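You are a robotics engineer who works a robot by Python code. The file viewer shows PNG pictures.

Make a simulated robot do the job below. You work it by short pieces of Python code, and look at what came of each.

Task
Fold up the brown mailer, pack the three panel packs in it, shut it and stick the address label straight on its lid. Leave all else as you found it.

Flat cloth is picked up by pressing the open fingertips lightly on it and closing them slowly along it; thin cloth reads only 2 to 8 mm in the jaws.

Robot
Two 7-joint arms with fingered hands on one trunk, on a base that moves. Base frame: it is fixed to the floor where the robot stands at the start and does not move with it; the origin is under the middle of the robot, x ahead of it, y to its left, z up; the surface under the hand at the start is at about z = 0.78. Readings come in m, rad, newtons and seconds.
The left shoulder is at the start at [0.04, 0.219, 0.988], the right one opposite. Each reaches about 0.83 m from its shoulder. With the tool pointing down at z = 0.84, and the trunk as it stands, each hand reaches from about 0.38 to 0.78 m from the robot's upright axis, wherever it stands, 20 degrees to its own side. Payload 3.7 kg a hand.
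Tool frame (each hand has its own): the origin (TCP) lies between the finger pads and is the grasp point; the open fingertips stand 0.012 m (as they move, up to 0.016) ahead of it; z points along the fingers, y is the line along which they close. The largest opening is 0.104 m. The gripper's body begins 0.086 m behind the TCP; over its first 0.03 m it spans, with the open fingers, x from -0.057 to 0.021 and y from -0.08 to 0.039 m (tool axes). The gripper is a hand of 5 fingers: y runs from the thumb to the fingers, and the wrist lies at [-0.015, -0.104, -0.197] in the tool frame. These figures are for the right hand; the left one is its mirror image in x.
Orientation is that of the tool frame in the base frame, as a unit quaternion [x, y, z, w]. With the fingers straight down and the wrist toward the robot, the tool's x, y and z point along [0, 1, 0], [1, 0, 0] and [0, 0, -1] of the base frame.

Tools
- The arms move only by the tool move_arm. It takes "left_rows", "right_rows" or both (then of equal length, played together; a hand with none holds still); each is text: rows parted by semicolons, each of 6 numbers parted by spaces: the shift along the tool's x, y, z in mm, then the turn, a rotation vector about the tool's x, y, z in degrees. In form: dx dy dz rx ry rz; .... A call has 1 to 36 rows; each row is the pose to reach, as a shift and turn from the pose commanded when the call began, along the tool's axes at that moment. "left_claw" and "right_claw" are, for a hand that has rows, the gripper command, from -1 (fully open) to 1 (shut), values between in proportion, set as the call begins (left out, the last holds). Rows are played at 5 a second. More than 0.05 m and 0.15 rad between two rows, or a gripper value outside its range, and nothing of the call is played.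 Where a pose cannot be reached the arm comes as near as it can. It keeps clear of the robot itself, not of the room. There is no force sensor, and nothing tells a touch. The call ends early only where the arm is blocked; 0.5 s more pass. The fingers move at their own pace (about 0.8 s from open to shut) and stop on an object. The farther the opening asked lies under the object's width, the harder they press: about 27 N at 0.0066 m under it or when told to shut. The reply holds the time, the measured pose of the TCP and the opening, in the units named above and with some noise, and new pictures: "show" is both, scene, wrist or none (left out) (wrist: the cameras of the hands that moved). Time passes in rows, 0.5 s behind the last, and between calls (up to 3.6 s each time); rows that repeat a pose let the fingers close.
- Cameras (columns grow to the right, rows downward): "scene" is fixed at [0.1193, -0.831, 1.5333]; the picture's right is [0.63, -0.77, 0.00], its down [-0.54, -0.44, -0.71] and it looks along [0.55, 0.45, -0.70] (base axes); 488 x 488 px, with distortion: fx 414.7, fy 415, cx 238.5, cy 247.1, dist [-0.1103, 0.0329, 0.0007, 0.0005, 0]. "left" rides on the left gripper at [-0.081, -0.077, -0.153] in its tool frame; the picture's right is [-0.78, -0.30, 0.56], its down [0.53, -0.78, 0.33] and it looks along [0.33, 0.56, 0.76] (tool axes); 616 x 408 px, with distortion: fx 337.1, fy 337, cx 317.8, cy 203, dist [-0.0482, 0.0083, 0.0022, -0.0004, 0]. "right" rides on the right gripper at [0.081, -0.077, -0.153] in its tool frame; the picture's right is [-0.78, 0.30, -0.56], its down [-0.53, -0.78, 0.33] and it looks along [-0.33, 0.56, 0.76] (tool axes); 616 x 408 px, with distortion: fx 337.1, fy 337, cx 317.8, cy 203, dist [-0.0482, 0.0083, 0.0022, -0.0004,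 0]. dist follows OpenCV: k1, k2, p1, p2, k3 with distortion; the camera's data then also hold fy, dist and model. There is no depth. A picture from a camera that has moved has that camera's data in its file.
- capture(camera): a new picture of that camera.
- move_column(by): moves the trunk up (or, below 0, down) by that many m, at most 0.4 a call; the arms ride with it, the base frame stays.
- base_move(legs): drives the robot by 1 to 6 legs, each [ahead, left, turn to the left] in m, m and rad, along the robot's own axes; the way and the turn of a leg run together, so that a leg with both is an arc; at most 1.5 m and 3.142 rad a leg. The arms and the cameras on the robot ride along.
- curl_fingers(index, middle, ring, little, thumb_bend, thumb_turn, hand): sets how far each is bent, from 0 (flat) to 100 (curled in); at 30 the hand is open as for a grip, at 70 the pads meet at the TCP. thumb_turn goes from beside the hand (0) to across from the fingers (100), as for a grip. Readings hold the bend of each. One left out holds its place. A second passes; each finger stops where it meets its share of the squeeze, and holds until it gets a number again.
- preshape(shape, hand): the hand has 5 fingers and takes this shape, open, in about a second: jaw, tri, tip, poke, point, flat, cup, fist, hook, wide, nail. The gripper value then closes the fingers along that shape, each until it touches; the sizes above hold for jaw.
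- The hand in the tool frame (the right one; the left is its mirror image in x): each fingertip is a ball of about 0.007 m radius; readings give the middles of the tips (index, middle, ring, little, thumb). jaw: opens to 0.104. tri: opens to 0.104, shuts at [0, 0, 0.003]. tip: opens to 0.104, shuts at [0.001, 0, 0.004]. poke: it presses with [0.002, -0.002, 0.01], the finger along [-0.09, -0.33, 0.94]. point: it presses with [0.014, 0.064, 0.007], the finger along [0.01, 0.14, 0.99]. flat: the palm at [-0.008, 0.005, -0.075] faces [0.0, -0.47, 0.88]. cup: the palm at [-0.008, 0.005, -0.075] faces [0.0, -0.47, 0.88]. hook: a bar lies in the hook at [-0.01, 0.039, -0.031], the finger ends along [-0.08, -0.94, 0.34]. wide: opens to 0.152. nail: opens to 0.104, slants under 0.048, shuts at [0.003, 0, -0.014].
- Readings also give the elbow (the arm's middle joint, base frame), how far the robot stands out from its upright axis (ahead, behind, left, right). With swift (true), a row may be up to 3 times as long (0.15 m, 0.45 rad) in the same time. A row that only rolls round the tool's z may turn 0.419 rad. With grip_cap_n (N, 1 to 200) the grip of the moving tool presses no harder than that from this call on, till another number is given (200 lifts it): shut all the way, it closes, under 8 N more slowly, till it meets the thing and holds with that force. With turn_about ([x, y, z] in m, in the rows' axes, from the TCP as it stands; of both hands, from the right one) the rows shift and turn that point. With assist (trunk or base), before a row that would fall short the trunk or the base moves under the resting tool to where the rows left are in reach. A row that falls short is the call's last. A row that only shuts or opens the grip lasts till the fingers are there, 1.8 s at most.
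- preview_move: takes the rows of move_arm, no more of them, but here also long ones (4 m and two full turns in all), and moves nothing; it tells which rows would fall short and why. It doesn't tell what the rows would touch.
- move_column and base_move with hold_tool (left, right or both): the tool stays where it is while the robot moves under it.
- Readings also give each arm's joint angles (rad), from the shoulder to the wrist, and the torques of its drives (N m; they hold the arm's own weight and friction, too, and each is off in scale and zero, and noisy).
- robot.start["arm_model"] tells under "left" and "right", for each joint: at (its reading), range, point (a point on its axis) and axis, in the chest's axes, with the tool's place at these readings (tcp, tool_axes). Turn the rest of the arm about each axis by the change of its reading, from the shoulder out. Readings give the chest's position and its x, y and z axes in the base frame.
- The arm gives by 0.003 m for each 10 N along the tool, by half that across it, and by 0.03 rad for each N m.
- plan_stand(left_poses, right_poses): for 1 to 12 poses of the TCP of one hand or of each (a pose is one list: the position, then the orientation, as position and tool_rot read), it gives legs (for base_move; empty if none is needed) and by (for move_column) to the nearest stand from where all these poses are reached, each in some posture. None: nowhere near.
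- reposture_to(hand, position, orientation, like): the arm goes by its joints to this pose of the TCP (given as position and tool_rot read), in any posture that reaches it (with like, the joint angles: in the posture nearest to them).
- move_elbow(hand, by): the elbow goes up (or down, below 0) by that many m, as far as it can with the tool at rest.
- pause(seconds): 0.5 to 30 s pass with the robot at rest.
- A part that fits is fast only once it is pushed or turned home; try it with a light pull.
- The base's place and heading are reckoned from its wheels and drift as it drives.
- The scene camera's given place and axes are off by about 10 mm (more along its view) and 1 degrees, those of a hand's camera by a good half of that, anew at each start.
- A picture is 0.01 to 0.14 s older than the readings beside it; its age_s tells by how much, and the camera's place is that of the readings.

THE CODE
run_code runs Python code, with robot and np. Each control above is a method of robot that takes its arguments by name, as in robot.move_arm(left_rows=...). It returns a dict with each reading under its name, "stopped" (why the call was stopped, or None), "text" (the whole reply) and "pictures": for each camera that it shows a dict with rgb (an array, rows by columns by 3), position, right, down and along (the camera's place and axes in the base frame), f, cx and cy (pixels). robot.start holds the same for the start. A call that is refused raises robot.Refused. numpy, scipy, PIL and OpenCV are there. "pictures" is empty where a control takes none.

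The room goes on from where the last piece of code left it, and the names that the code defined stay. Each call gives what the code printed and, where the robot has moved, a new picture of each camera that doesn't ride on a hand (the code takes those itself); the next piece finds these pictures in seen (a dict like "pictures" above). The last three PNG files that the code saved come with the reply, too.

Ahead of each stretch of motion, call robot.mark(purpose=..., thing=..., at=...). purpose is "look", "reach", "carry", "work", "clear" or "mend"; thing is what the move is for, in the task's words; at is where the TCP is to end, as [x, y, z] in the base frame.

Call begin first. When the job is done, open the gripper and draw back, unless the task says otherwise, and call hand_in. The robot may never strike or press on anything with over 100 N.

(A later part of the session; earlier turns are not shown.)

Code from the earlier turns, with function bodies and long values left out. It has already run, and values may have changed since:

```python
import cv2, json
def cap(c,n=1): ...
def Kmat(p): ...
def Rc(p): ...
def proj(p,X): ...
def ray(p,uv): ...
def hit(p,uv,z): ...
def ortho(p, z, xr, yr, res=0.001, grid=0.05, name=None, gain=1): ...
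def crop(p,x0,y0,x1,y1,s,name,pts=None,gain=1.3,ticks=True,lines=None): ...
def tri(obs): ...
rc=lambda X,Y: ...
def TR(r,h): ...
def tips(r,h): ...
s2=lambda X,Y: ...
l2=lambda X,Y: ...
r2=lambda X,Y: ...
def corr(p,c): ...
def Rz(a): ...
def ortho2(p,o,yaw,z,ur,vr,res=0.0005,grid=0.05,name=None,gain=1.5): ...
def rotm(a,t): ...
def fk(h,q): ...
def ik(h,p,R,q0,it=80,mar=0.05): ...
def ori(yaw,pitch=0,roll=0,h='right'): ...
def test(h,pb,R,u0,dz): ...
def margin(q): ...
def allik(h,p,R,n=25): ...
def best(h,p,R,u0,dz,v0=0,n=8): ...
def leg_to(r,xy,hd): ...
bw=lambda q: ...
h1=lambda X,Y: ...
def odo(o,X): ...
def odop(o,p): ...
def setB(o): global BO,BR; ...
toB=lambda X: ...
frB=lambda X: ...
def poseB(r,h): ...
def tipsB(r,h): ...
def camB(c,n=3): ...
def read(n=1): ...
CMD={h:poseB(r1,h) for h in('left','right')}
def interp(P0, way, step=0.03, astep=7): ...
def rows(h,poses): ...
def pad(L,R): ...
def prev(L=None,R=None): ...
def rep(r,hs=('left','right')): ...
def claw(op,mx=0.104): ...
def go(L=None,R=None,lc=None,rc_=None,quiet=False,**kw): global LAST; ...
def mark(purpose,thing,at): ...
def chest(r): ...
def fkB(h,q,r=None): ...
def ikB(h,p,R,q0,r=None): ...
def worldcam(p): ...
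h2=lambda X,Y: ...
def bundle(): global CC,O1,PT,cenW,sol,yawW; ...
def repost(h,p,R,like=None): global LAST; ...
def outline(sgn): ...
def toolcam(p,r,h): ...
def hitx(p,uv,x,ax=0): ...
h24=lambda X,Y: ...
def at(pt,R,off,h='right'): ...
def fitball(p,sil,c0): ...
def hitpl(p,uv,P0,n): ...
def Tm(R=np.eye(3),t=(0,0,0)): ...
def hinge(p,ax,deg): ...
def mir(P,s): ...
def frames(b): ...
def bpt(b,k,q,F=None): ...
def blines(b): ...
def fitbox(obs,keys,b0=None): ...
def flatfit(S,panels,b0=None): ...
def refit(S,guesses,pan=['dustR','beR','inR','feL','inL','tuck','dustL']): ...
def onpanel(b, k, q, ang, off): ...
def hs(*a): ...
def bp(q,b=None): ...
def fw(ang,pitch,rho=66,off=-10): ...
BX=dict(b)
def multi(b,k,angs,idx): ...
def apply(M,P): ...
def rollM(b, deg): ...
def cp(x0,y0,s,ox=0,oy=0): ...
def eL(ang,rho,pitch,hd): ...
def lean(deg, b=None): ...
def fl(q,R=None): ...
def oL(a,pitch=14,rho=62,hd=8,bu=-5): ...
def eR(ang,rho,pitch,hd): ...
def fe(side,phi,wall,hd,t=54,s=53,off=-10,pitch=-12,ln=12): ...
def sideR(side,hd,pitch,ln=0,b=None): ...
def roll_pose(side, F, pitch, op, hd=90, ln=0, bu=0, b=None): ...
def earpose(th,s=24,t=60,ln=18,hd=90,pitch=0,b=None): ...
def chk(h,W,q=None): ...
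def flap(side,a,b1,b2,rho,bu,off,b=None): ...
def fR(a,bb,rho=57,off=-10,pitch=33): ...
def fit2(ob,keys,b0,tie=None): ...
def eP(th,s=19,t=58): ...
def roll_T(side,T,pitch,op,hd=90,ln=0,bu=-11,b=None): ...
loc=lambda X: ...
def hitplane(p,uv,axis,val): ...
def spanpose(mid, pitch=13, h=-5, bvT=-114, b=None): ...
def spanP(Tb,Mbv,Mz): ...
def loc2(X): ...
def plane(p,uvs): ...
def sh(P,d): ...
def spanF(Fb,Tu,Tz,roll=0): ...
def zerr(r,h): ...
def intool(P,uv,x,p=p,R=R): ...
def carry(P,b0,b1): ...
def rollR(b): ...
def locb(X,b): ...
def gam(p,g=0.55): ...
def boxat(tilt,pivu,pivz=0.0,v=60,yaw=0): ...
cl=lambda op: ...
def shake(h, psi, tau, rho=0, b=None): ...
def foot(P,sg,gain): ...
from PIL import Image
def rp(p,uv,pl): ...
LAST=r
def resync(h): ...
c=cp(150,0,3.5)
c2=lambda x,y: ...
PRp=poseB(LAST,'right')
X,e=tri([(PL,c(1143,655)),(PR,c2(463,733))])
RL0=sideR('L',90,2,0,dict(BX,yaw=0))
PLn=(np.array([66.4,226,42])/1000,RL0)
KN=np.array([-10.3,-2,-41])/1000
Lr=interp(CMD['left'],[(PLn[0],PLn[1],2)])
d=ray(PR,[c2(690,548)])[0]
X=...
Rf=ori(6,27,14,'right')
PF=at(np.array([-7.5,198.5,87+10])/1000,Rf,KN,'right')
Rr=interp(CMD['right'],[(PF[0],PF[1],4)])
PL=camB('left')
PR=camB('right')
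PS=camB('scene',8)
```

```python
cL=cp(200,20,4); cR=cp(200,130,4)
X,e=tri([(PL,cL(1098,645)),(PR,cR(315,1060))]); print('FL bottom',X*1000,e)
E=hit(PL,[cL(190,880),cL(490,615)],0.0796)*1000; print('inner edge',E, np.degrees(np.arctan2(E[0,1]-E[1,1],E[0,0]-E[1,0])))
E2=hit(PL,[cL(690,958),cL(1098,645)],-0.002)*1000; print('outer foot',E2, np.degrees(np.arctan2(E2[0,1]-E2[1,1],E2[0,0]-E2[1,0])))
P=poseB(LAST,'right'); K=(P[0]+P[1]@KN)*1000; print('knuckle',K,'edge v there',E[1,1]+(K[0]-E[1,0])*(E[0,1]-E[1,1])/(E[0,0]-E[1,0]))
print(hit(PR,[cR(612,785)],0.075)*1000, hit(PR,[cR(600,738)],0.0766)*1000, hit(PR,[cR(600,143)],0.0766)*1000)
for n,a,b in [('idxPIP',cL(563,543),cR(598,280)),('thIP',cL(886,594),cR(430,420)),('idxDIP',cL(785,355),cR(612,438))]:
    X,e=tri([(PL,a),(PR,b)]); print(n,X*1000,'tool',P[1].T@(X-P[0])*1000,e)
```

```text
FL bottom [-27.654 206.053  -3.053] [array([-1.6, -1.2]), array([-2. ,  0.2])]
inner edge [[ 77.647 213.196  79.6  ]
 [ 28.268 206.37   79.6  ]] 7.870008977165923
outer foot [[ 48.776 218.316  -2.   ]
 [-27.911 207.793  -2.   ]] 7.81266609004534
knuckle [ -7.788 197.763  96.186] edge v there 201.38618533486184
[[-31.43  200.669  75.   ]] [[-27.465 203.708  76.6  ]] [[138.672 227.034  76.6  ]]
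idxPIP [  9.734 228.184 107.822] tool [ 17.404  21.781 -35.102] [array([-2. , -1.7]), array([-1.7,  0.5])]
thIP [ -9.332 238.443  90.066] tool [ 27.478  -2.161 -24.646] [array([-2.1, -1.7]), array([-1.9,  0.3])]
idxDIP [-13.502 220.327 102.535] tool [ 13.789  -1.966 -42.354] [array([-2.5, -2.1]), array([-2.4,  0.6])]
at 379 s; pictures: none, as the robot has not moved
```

```python
PF1=sh(PF,(0,2,-8)); PF2=sh(PF,(0.5,1.5,-28))
mark('work','left side wall of the mailer',PF2[0])
Rr=[PF1]+interp(PF1,[(PF2[0],PF2[1],4)])
Lr=[CMD['left']]*2+interp(CMD['left'],[(sh(PLn,(0,0,-3))[0],PLn[1],3)])
r=go(L=Lr,R=Rr)
print(r['right_bend'],r['left_bend'])
P=poseB(LAST,'right'); print('knuckle',(P[0]+P[1]@KN)*1000)
PL=camB('left');PR=camB('right');PS=camB('scene',8)
crop(gam(PS),100,220,260,350,6.5,'s.png',gain=1.0)
crop(gam(PL),200,20,520,260,4,'l.png',gain=1.0)
crop(gam(PR),200,130,440,400,4,'r.png',gain=1.1)
```

```text
left p [ 64.7 224.9  40.2] err [-1.7 -1.1  1.2] [-0.2 -0.3 -0.1] open 0.0145 q [ 1.42  0.41 -1.37  0.55  2.06 -1.45 -1.49] elb [-212.  357.  251.]
   tips [[60.4, 203.0, 38.1], [75.7, 202.8, 38.2], [91.4, 206.7, 41.6], [106.4, 203.9, 52.9], [64.2, 224.3, 37.9]] tq [16.8 -1.   2.1  1.6  1.4 -0.3 -0.1]
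right p [ 10.2 221.9  50.6] err [ 0.9  0.1 14. ] [-0.3 -0.1  0.4] open 0.0 q [ 1.22 -0.06 -1.54  1.39  0.12 -1.16  1.61] elb [-219. -148.  184.]
   tips [[-19.2, 209.4, 98.2], [-17.3, 195.7, 99.2], [-19.0, 179.1, 94.0], [-18.9, 166.4, 96.6], [13.8, 237.3, 80.1]] tq [ 2.  -2.3 -2.8  0.4  3.2 -0.2 -0.2]
[100.0, 100.0, 100.0, 100.0, 86.0, 84.0] [59.0, 59.0, 62.0, 61.0, 72.0, 100.0]
knuckle [ -6.177 200.178  83.044]
at 380 s; pictures: scene, s.png, l.png, r.png
```

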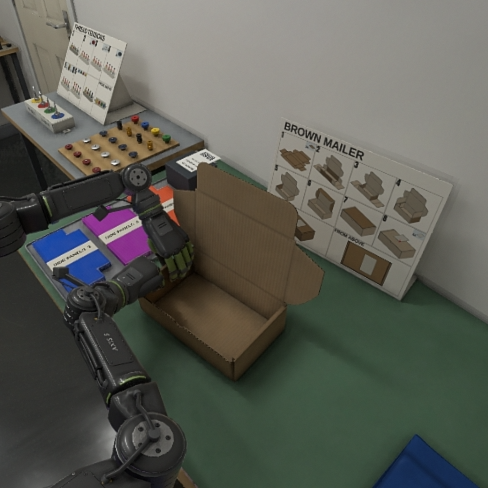

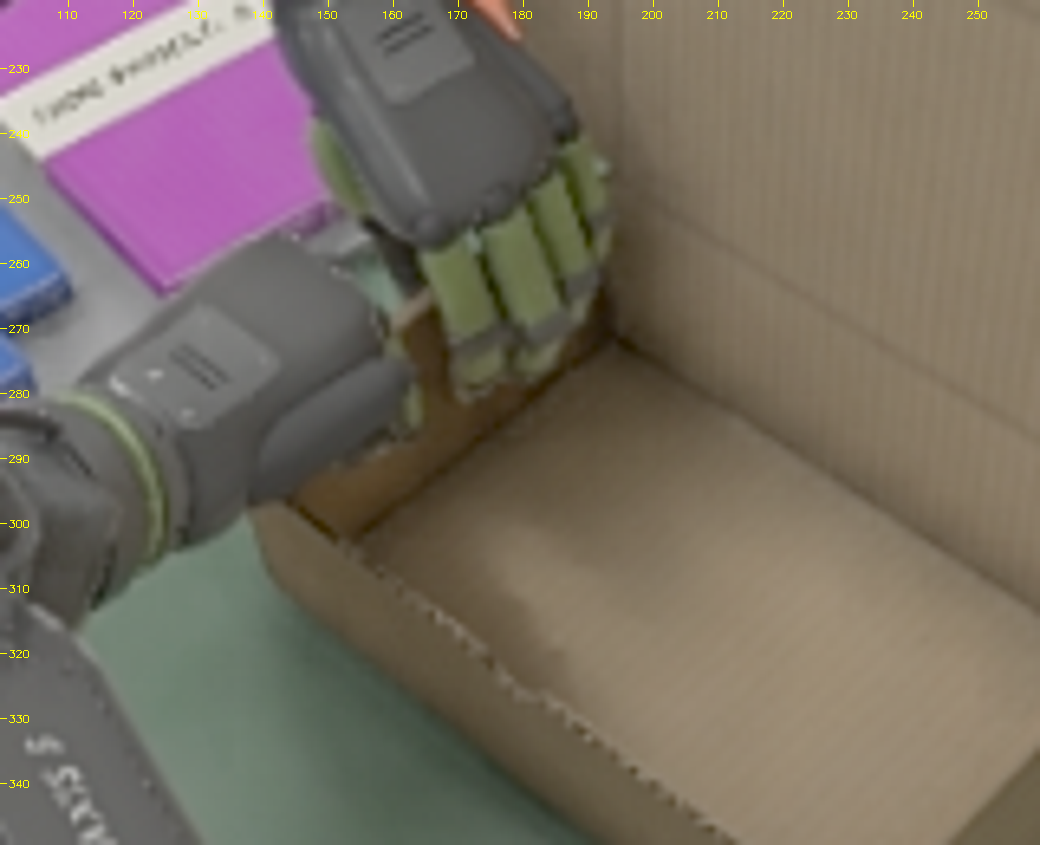

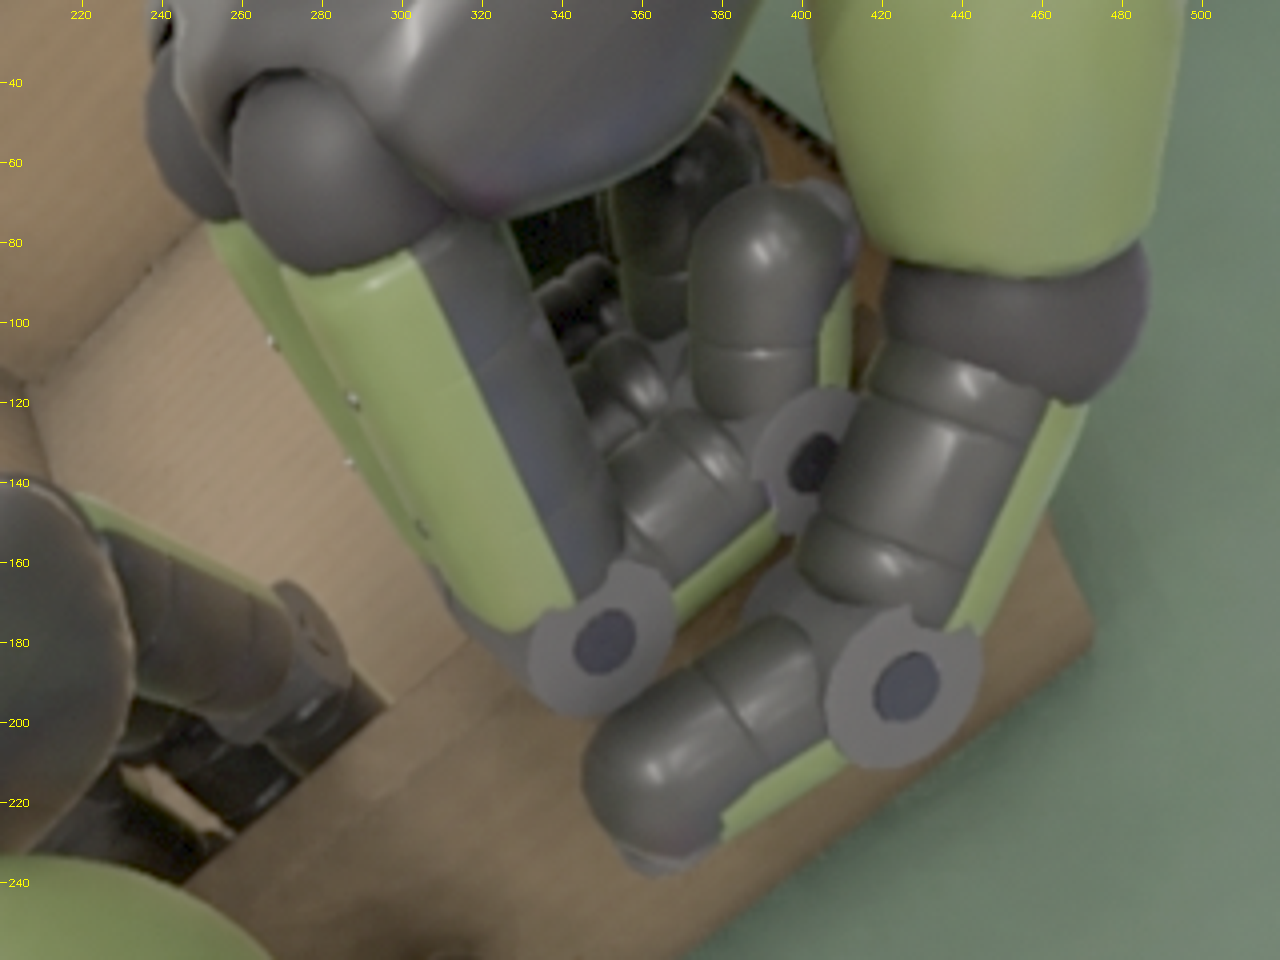

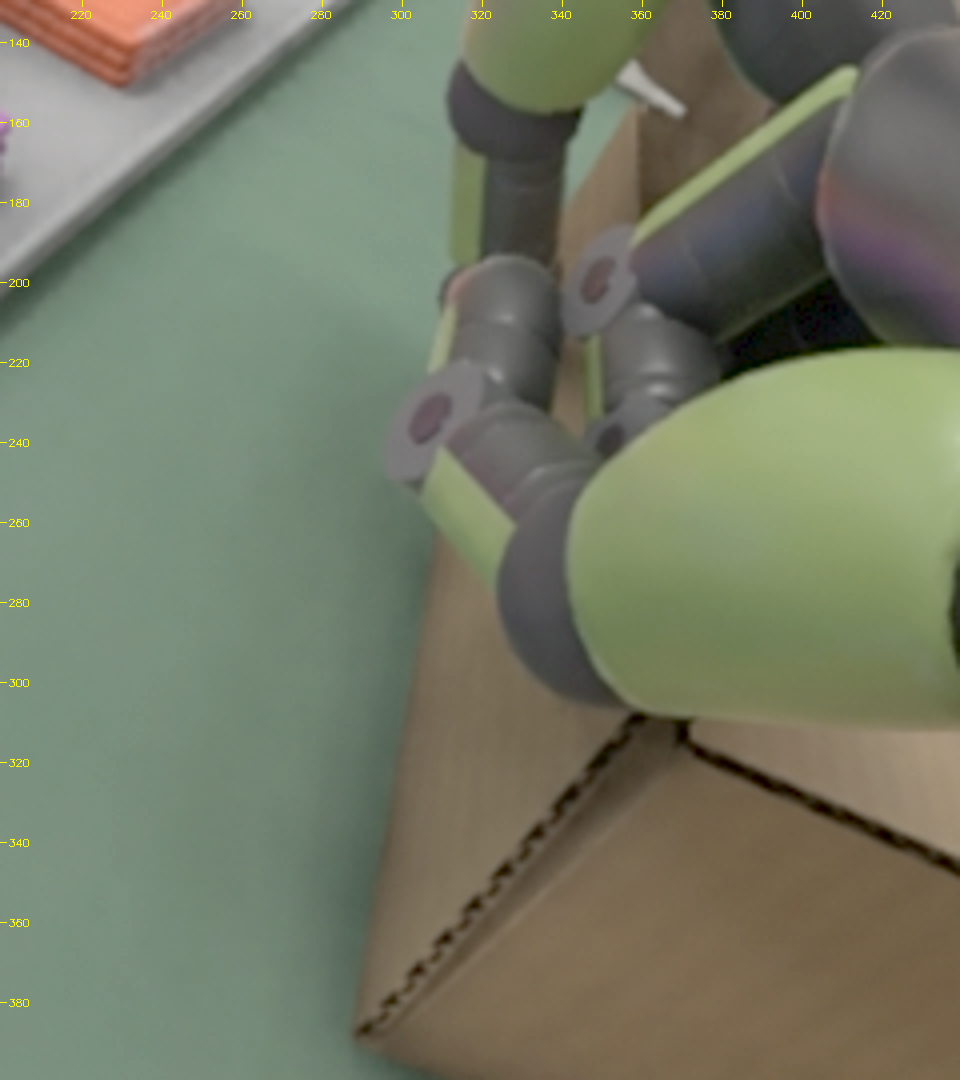

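```python
PL=camB('left',10)
def prof(P,yaw,p0,us,z=0.0766):
    ws=np.arange(-16,10,0.1); R_=Rz(np.radians(yaw)); out=[]
    for u in us:
        X=(np.array([p0[0],p0[1],0])+np.c_[np.full_like(ws,u),ws,0*ws]@R_.T)/1000; X[:,2]=z
        uv=proj(P,X).astype(np.float32)
        out.append(cv2.remap(P['rgb'].astype(np.float32).mean(2),uv[None,:,0],uv[None,:,1],cv2.INTER_CUBIC)[0])
    return ws,np.array(out)
cL=cp(200,20,4)
E2=hit(PL,[cL(675,958),cL(1096,641)],-0.002)*1000; yw=np.degrees(np.arctan2(E2[0,1]-E2[1,1],E2[0,0]-E2[1,0])); print(E2,yw)
ws,A=prof(PL,yw,E2[1],np.arange(30,125,0.1))
a=np.clip((A.T-60)*2.6,0,255).astype(np.uint8); a=cv2.cvtColor(cv2.resize(a,None,fx=2,fy=2),cv2.COLOR_GRAY2RGB)
for w in range(-16,10,2): cv2.putText(a,str(w),(0,int((w+16)*20)+4),0,0.45,(255,255,0),1)
Image.fromarray(a).save('f.png'); print(PL['position']*1000)
```

```text
[[ 48.819 215.029  -2.   ]
 [-29.252 205.003  -2.   ]] 7.317400679515606
[-14.655 300.473 188.608]
at 380 s; pictures: f.png
```

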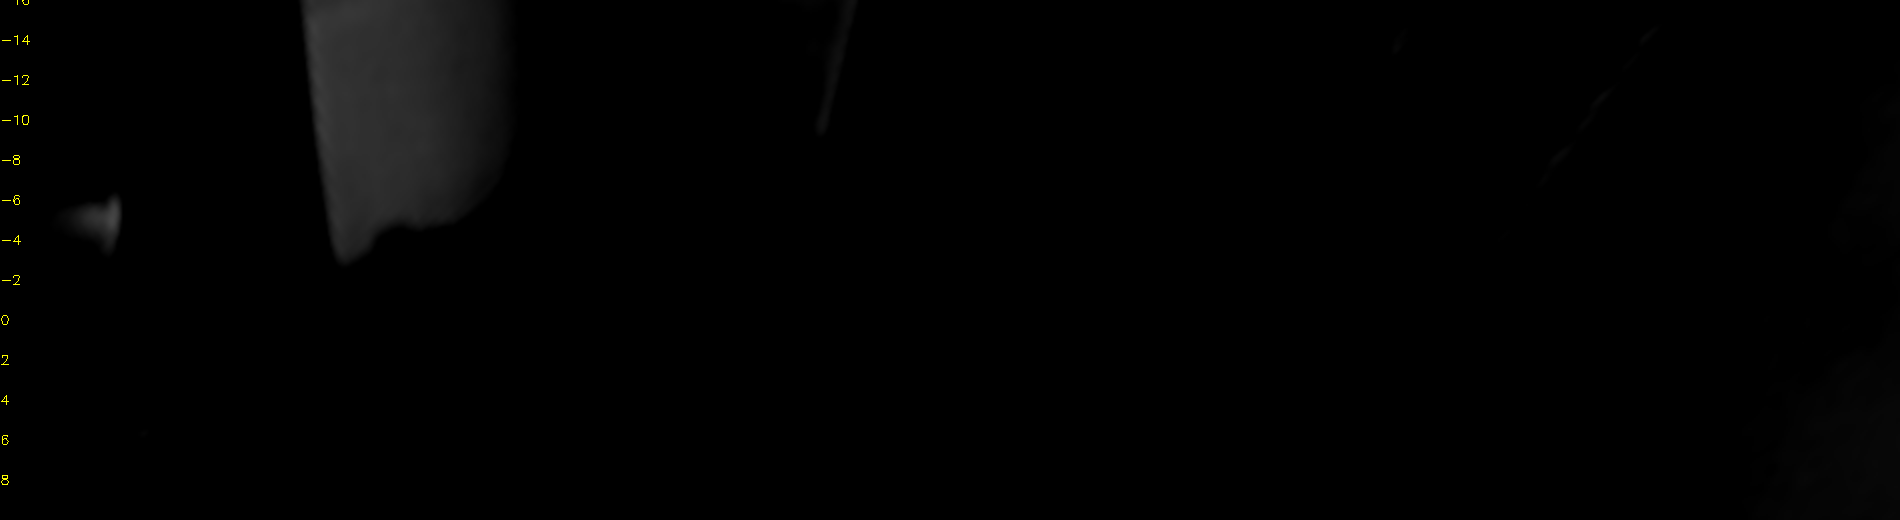

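```python
def showprof(ws,A,name='f.png'):
    lo,hi=np.percentile(A,[8,80]); a=np.clip((A.T-lo)/(hi-lo)*220,0,255).astype(np.uint8); a=cv2.cvtColor(cv2.resize(a,None,fx=2,fy=2),cv2.COLOR_GRAY2RGB)
    for w in range(-16,10,2): cv2.putText(a,str(w),(0,int((w+16)*20)+4),0,0.45,(255,255,0),1)
    Image.fromarray(a).save(name)
showprof(ws,A)
```

```text
at 380 s; pictures: f.png
```

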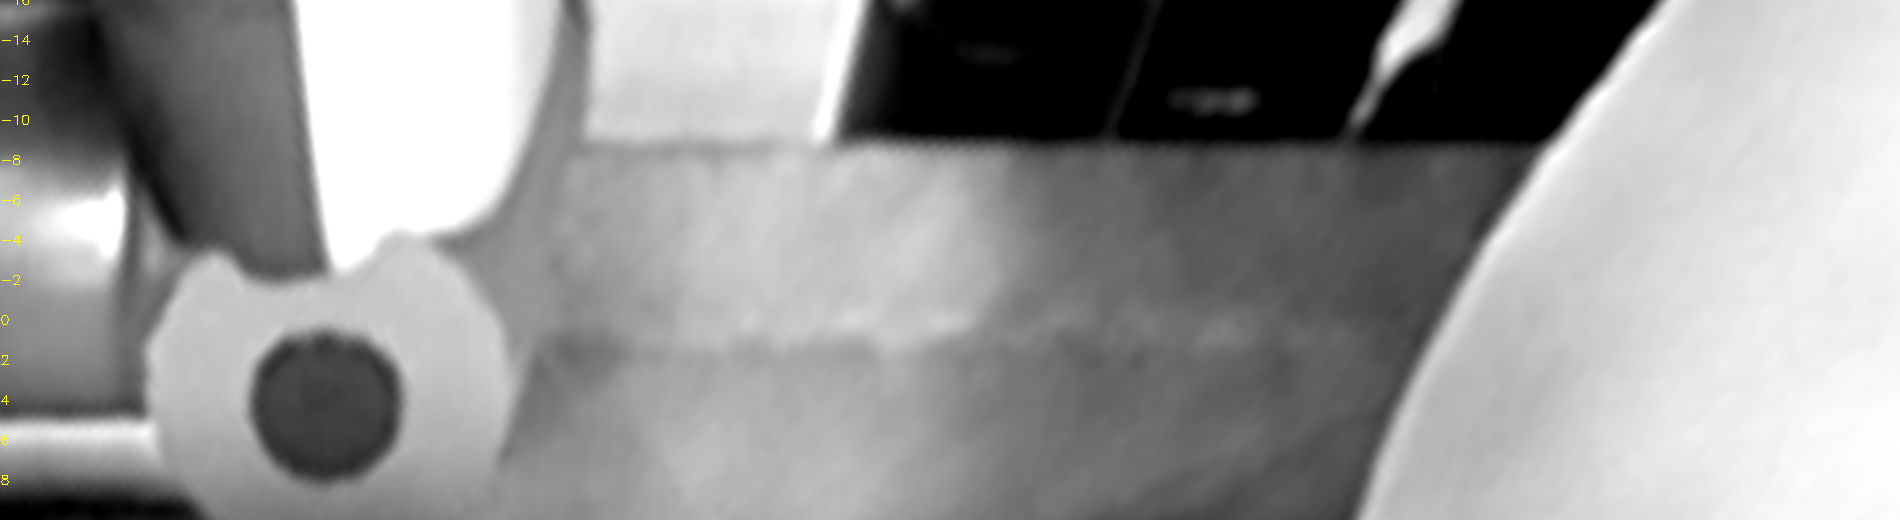

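```python
cR=cp(200,130,4)
b0=hit(PR,[cR(355,1040)],-0.002)[0]*1000; print('bottom',b0)
for n,uv,z in [('front top',cR(683,740),0.075),('front top far',cR(958,865),0.075),('outer edge top',cR(645,715),0.072)]:
    X=hit(PR,[uv],z)[0]*1000; print(n,X, Rz(np.radians(-yw))@(X-b0))
PS=camB('scene',16)
a=crop(gam(PS),145,262,205,312,16,None,gain=1.3)
b=crop(gam(PL),170,50,270,130,9,None,gain=1.1)
Image.fromarray(hs(a,b)).save('s.png')
crop(gam(PS),205,285,295,385,10,'s2.png',gain=1.3)
Image.fromarray(gam(PR)['rgb']).resize((1232,816),Image.LANCZOS).save('r2.png')
```

```text
bottom [-30.661 205.288  -2.   ]
front top [-34.855 201.299  75.   ] [-4.668 -3.422 77.   ]
front top far [-30.873 166.794  75.   ] [ -5.113 -38.153  77.   ]
outer edge top [-30.808 204.539  72.   ] [-0.241 -0.724 74.   ]
at 380 s; pictures: s.png, s2.png, r2.png
```

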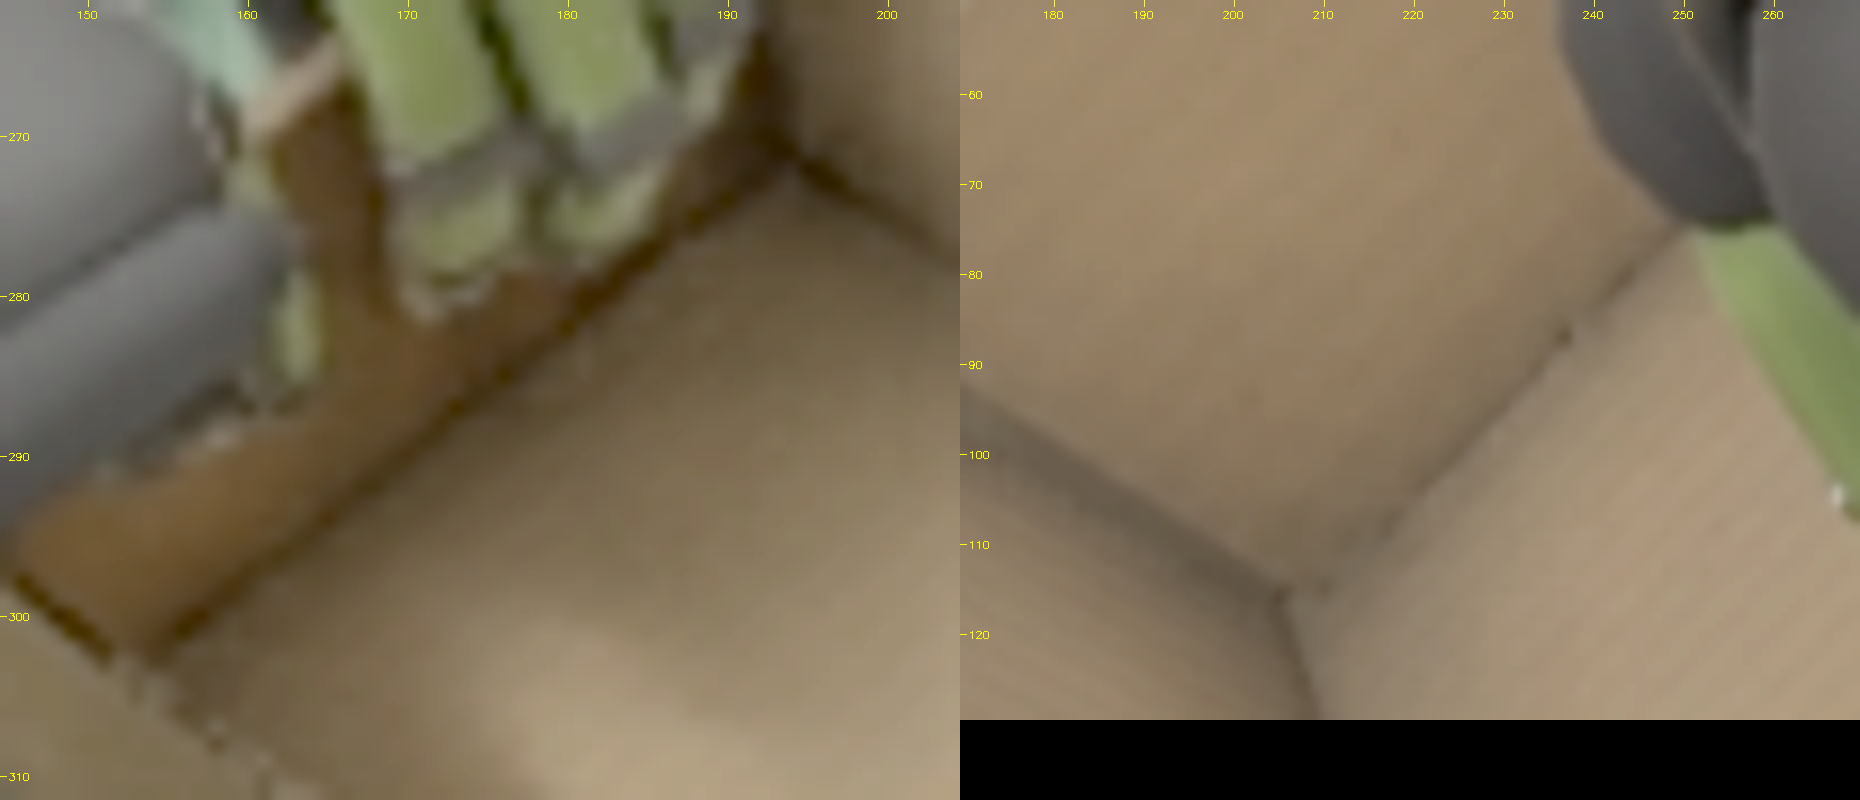

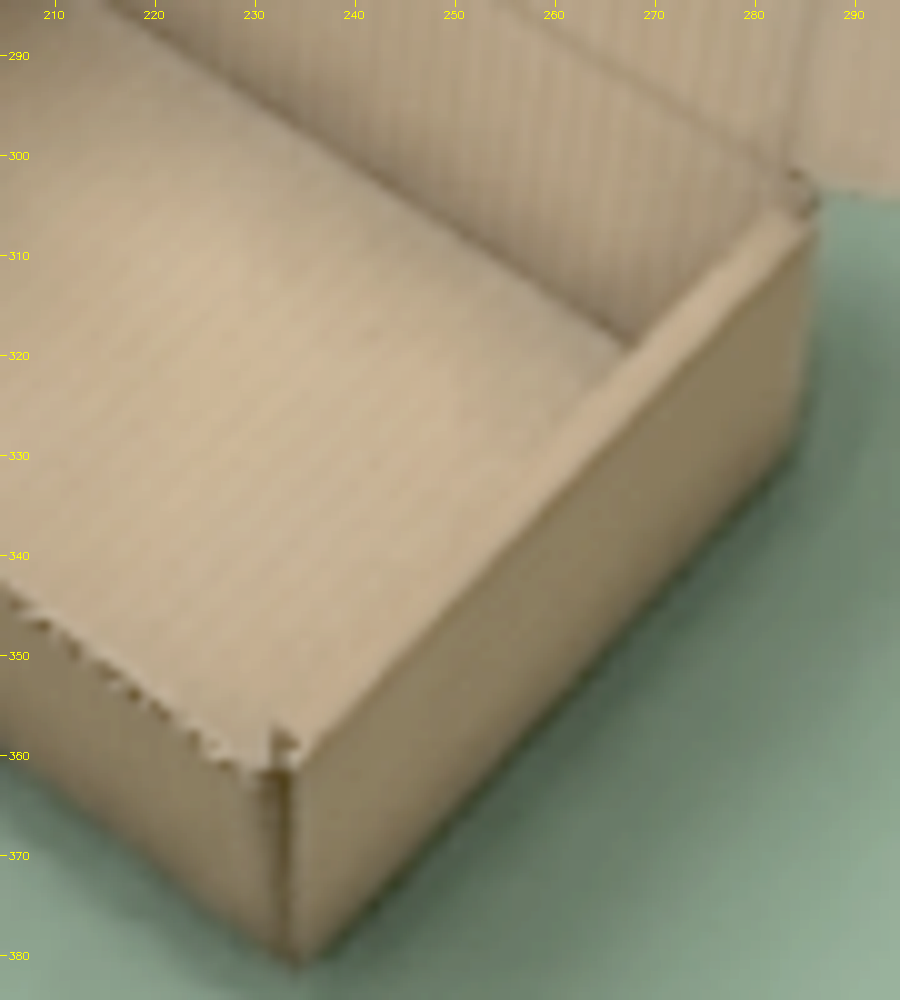

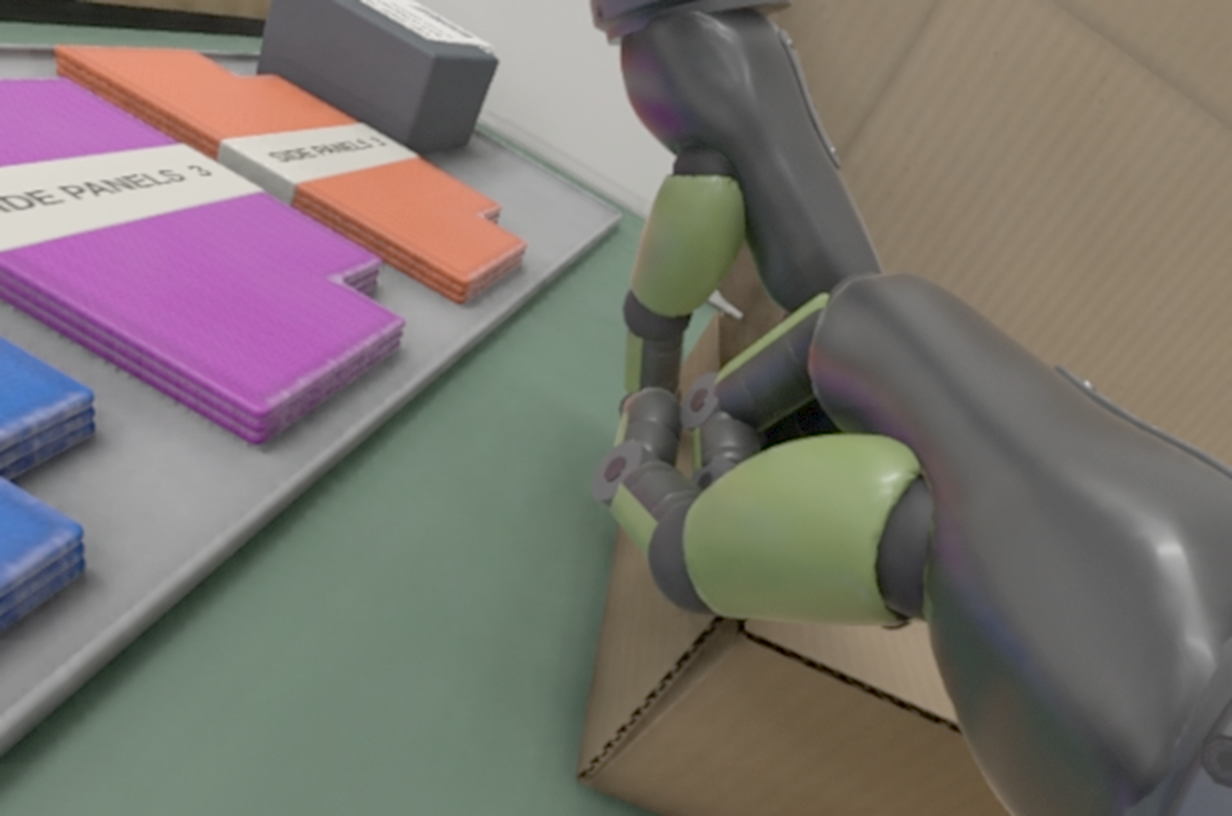

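```python
crop(gam(PS),120,150,340,390,4.5,'s.png',gain=1.0)
c=cp(205,285,10)
F1=hit(PS,[c(305,965),c(797,452)],-0.003)*1000; print(F1)
ywR=np.degrees(np.arctan2(F1[1,1]-F1[0,1],F1[1,0]-F1[0,0])); print(ywR, PS['position'])
def prof2(P,yaw,p0,us,ws,z):
    R_=Rz(np.radians(yaw)); out=[]
    for u in us:
        X=(np.array([p0[0],p0[1],0])+np.c_[np.full_like(ws,u),ws,0*ws]@R_.T)/1000; X[:,2]=z
        uv=proj(P,X).astype(np.float32)
        out.append(cv2.remap(P['rgb'].astype(np.float32).mean(2),uv[None,:,0],uv[None,:,1],cv2.INTER_CUBIC)[0])
    return np.array(out)
ws=np.arange(-12,22,0.5); A=prof2(PS,ywR,F1[0],np.arange(115,150,0.5),ws,0.0766).mean(0)
print(np.c_[ws,A].round(1).tolist())
```

```text
[[  9.827 -68.301  -3.   ]
 [170.358 -50.201  -3.   ]]
6.43292401170949 [-0.258 -0.374  0.741]
[[-12.0, 40.7], [-11.5, 40.7], [-11.0, 40.8], [-10.5, 40.8], [-10.0, 40.9], [-9.5, 40.9], [-9.0, 41.0], [-8.5, 41.0], [-8.0, 40.9], [-7.5, 40.8], [-7.0, 40.7], [-6.5, 40.6], [-6.0, 40.5], [-5.5, 40.4], [-5.0, 40.4], [-4.5, 40.4], [-4.0, 40.2], [-3.5, 39.8], [-3.0, 39.1], [-2.5, 38.1], [-2.0, 37.0], [-1.5, 36.3], [-1.0, 36.5], [-0.5, 38.1], [0.0, 41.6], [0.5, 46.7], [1.0, 52.9], [1.5, 59.0], [2.0, 64.4], [2.5, 68.6], [3.0, 71.5], [3.5, 73.4], [4.0, 74.6], [4.5, 75.4], [5.0, 76.2], [5.5, 77.0], [6.0, 77.6], [6.5, 78.0], [7.0, 77.9], [7.5, 77.3], [8.0, 75.9], [8.5, 73.5], [9.0, 70.1], [9.5, 65.8], [10.0, 61.2], [10.5, 56.6], [11.0, 52.9], [11.5, 50.2], [12.0, 48.8], [12.5, 48.4], [13.0, 48.6], [13.5, 49.3], [14.0, 49.9], [14.5, 50.5], [15.0, 50.9], [15.5, 51.2], [16.0, 51.4], [16.5, 51.6], [17.0, 51.9], [17.5, 52.2], [18.0, 52.4], [18.5, 52.7], [19.0, 52.9], [19.5, 53.0], [20.0, 53.2], [20.5, 53.3], [21.0, 53.5], [21.5, 53.6]]
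at 380 s; pictures: s.png
```

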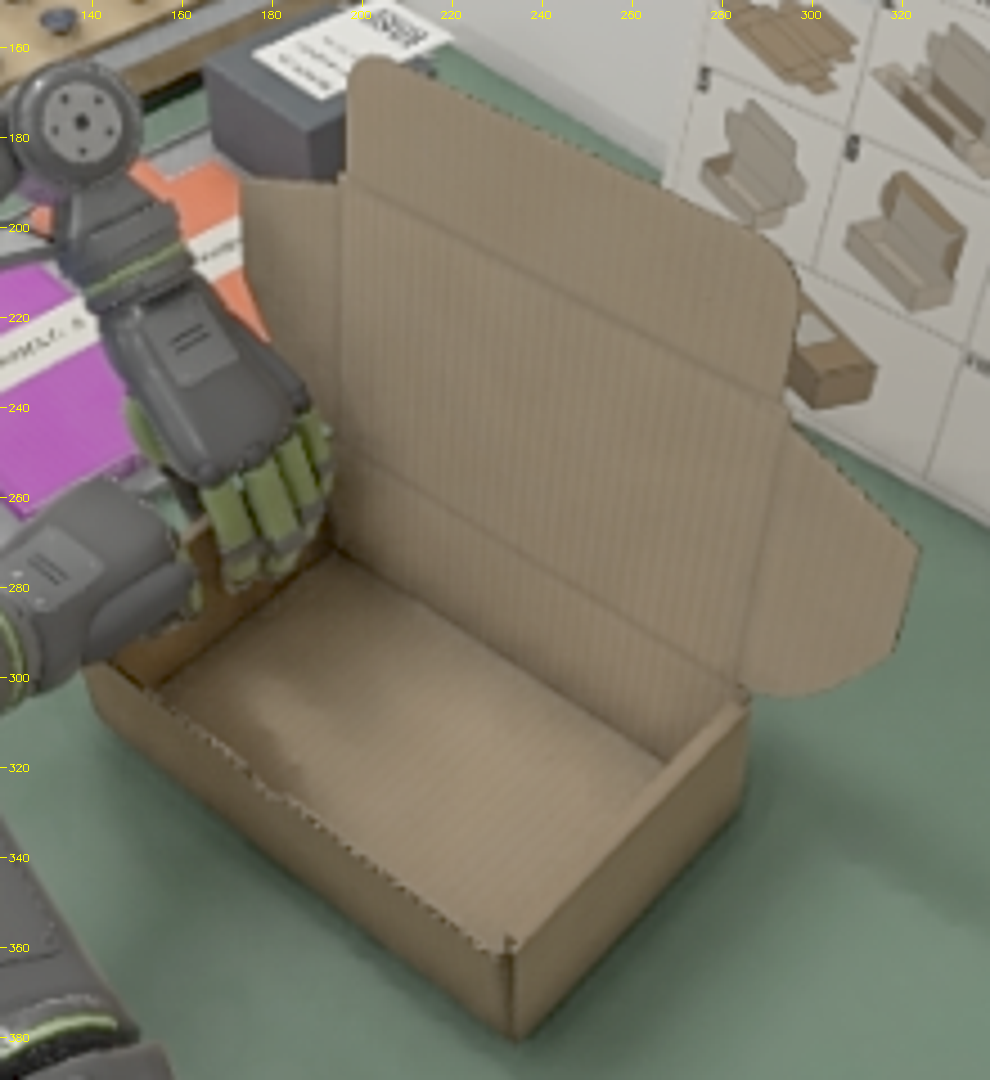

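```python
PL_a=PL; PS_a=PS; PR_a=PR
r=go(L=interp(CMD['left'],[(sh(PLn,(-1,-1,-6))[0],PLn[1],4)]),lc=1,grip_cap_n=200)
print(r['right_bend'],r['left_bend'],zerr(r,'right'),tipsB(r,'right')[1]*1000,r['right_joint torques'])
PL=camB('left',10);PS=camB('scene',16)
a=crop(gam(PS_a),145,262,205,312,16,None,gain=1.3);b=crop(gam(PS),145,262,205,312,16,None,gain=1.3)
Image.fromarray(hs(a,b)).save('s.png')
ws,A=prof(PL,yw,E2[1],np.arange(30,125,0.1)); showprof(ws,A)
```

```text
left p [ 66.  225.7  39.6] err [0.5 0.8 3.6] [-0.3 -0.4 -0.1] open 0.0126 q [ 1.42  0.41 -1.37  0.55  2.06 -1.44 -1.49] elb [-213.  359.  249.]
   tips [[60.5, 204.8, 36.6], [77.2, 205.9, 36.8], [93.7, 207.8, 40.7], [107.7, 204.7, 52.5], [66.4, 223.9, 37.5]] tq [14.7 -2.6  1.5  2.1  1.4 -0.6 -0.1]
[100.0, 100.0, 100.0, 100.0, 86.0, 84.0] [60.0, 61.0, 63.0, 61.0, 70.0, 100.0] [ 0.779  0.18  16.364] [-18.878 194.375  99.53 ] [1.17, -1.41, -3.45, 0.24, 3.23, -0.08, -0.16]
at 382 s; pictures: scene, s.png, f.png
```

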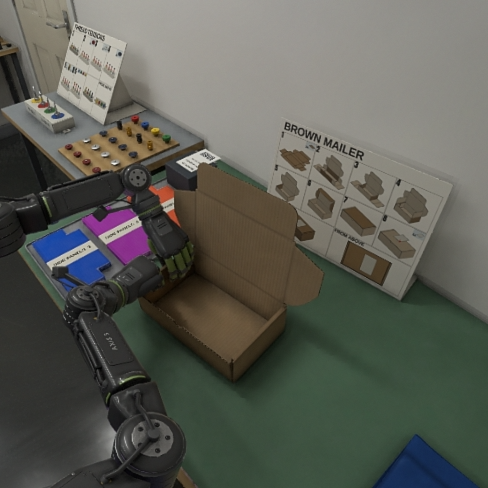

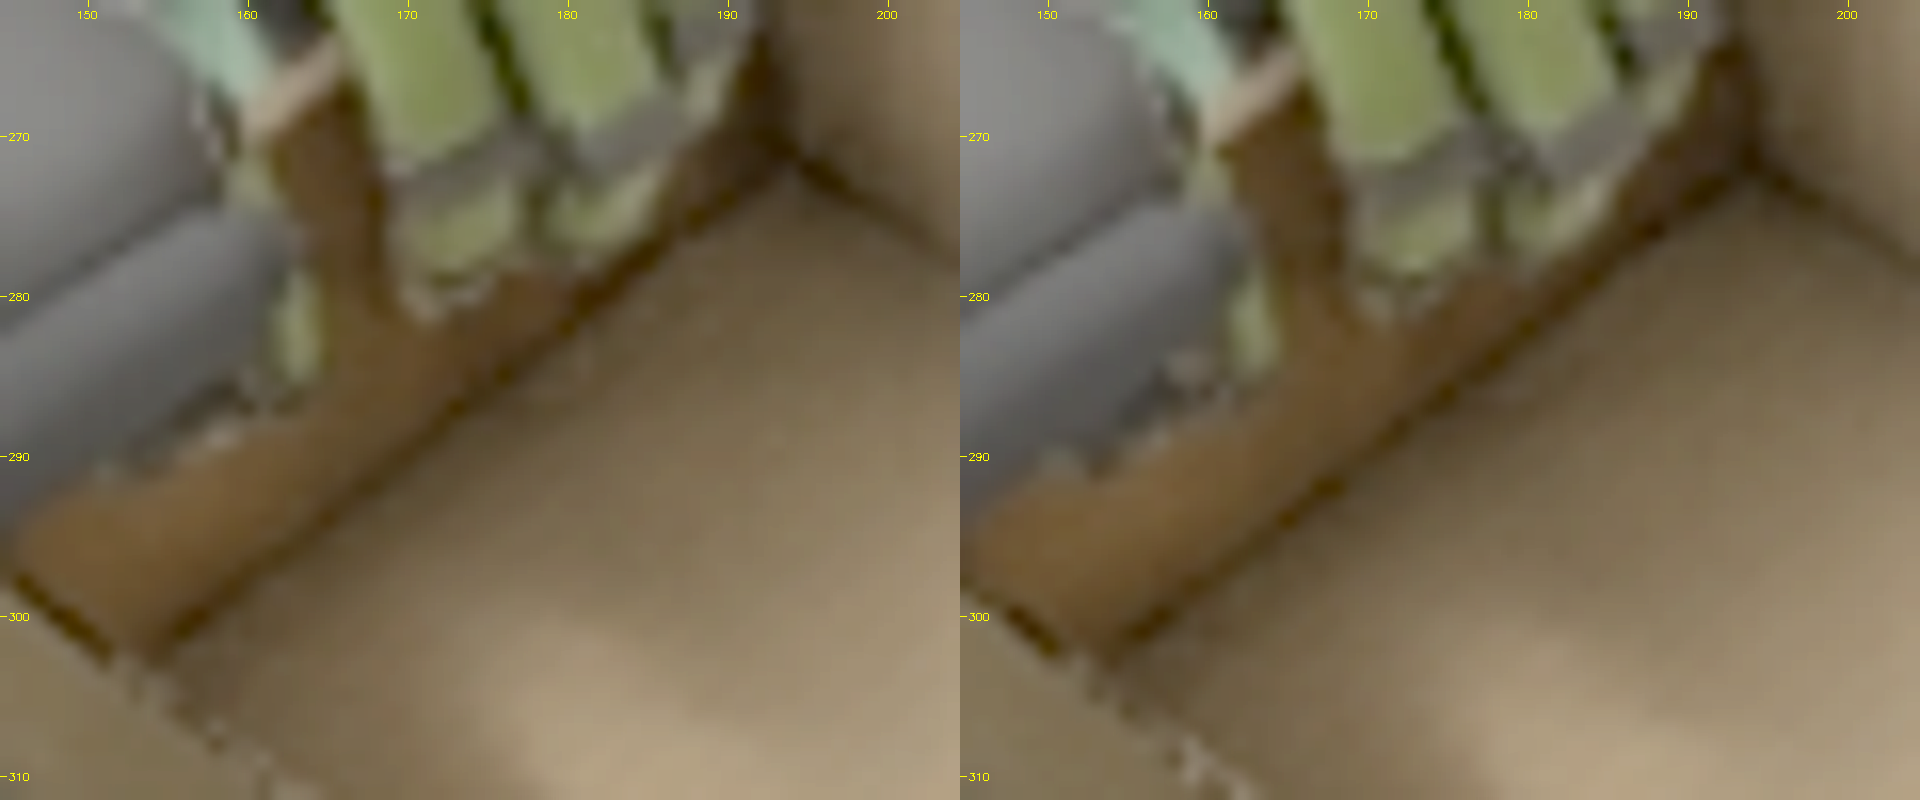

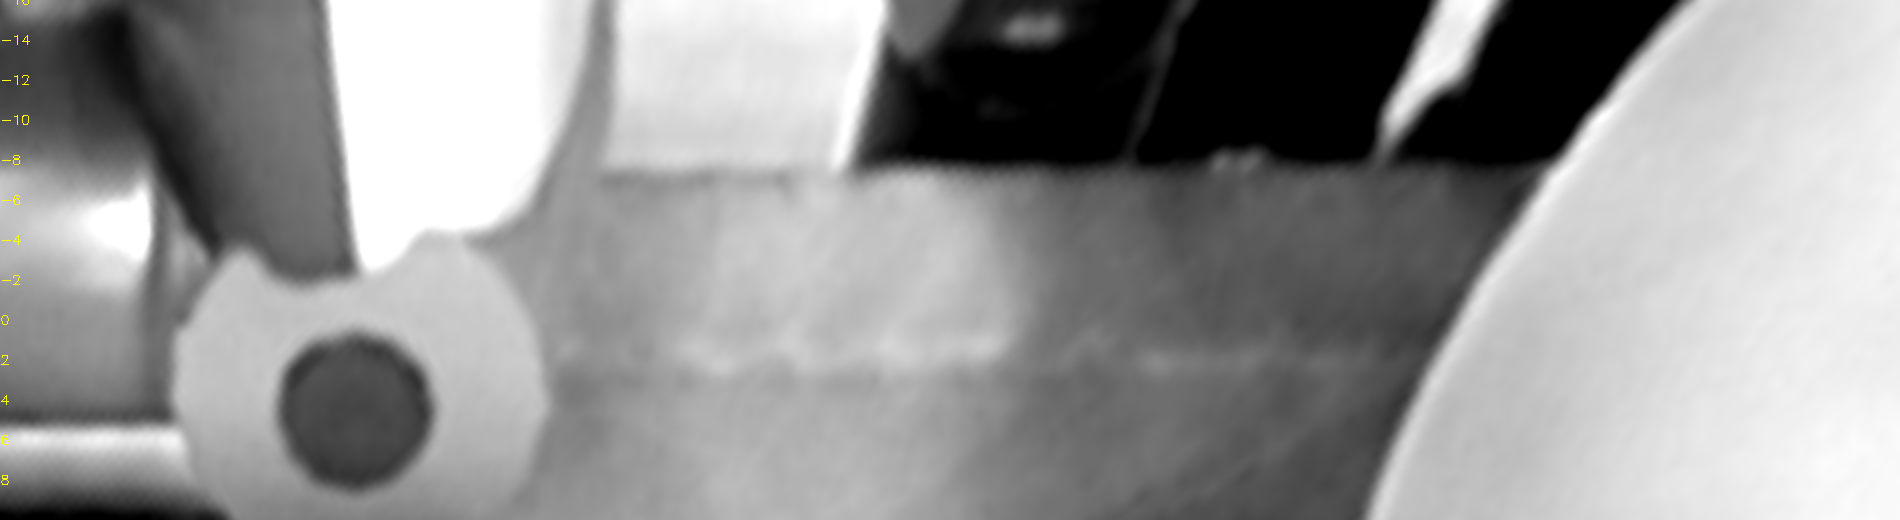

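```python
PL=camB('left',30)
def stretch(p,x0,y0,x1,y1,s,lo=2,hi=98,sharp=0):
    a=p['rgb'][y0:y1,x0:x1].astype(np.float32).mean(2)
    a=cv2.resize(a,None,fx=s,fy=s,interpolation=cv2.INTER_CUBIC)
    if sharp: a=a-sharp*cv2.GaussianBlur(a,(0,0),6*s)
    l,h=np.percentile(a,[lo,hi]); a=cv2.cvtColor(np.clip((a-l)/(h-l)*255,0,255).astype(np.uint8),cv2.COLOR_GRAY2RGB)
    for u in range((x0//10+1)*10,x1,10): cv2.putText(a,str(u),(int((u+.5-x0)*s)-12,14),0,0.4,(255,255,0),1)
    for v in range((y0//10+1)*10,y1,10): cv2.putText(a,str(v),(2,int((v+.5-y0)*s)+4),0,0.4,(255,255,0),1)
    return a
Image.fromarray(stretch(PL,140,55,255,140,14,8,99,0.7)).save('l.png')
```

```text
at 382 s; pictures: l.png
```

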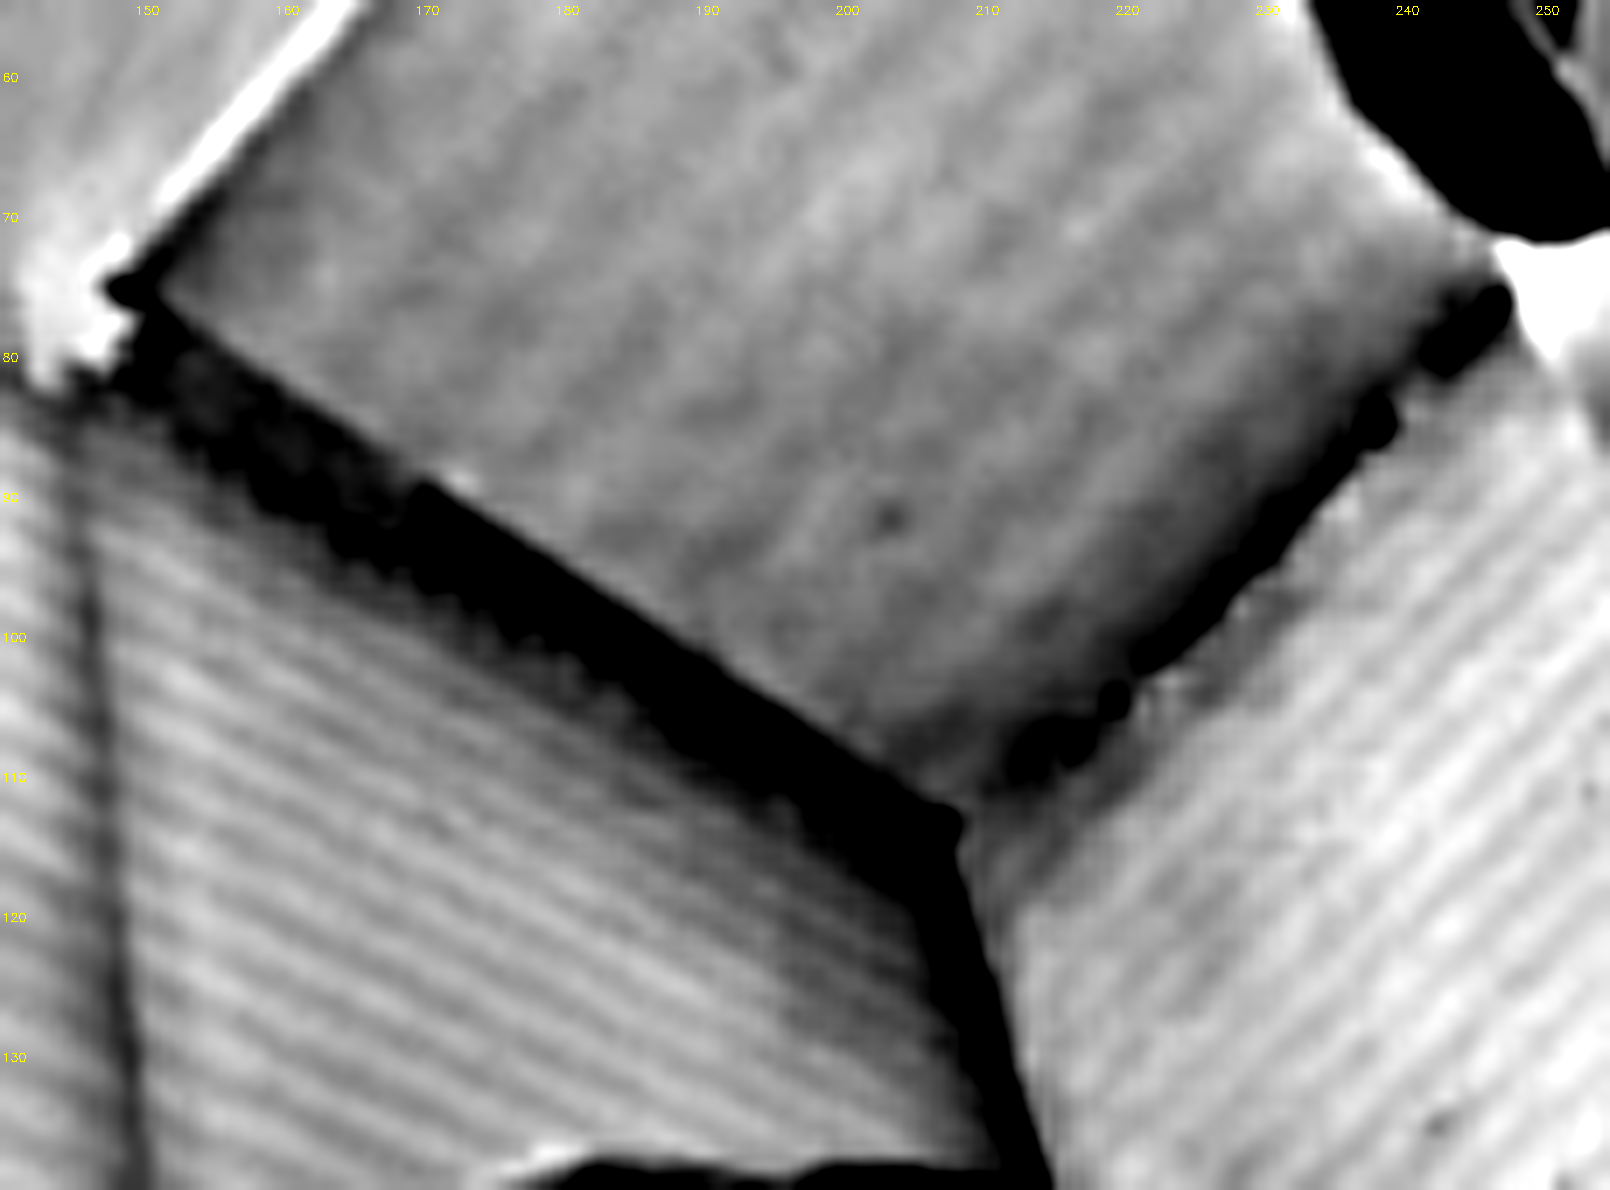

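```python
Ry=Rz(np.radians(7.0)); o=np.array([-29.25,205.8,0])+Ry@np.array([82,-140.3,0])
BX.update(u=o[0],v=o[1],yaw=7.0); print(o)
n=Ry[:,1]
def onw(P,uv,w): return locb(rp(P,uv,(n,n@bpt(BX,'base',(0,w))[0])),BX)
for w in (-128,-130,-132):
    print(w,[onw(PL,uv,w).round(1).tolist() for uv in [(147.5,75),(165,56.3),(144.7,82),(207.5,114),(238.5,85.5),(221,102.5),(246,77.5)]])
us=np.arange(-10,100,0.1); zs=np.arange(90,-15,-0.1); UU,ZZ=np.meshgrid(us,zs)
X=bpt(BX,'base',np.c_[UU.ravel(),0*UU.ravel()-130,ZZ.ravel()]); uv=proj(PL,X).reshape(UU.shape+(2,)).astype(np.float32)
a=cv2.remap(PL['f32'],uv[...,0],uv[...,1],cv2.INTER_CUBIC); a=np.clip((a-15)*3.0,0,255).astype(np.uint8).copy()
for z in range(-10,90,5): cv2.putText(a,str(z),(0,int((90-z)*10)+4),0,0.45,(255,255,0),1)
for u in range(0,100,10): cv2.putText(a,str(u),(int((u+10)*10)-8,12),0,0.45,(255,255,0),1)
Image.fromarray(a).save('f.png')
```

```text
[69.237 76.539  0.   ]
-128 [[79.7, -128.0, 77.4], [52.6, -128.0, 76.3], [87.8, -128.0, 75.1], [77.8, -128.0, 1.4], [27.7, -128.0, -1.8], [56.6, -128.0, -0.8], [14.9, -128.0, -1.6]]
-130 [[80.4, -130.0, 76.8], [53.2, -130.0, 75.7], [88.6, -130.0, 74.5], [78.6, -130.0, 0.4], [28.1, -130.0, -2.8], [57.2, -130.0, -1.8], [15.3, -130.0, -2.6]]
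-132 [[81.2, -132.0, 76.2], [53.8, -132.0, 75.1], [89.4, -132.0, 73.9], [79.3, -132.0, -0.6], [28.6, -132.0, -3.9], [57.8, -132.0, -2.9], [15.7, -132.0, -3.6]]
at 382 s; pictures: f.png
```

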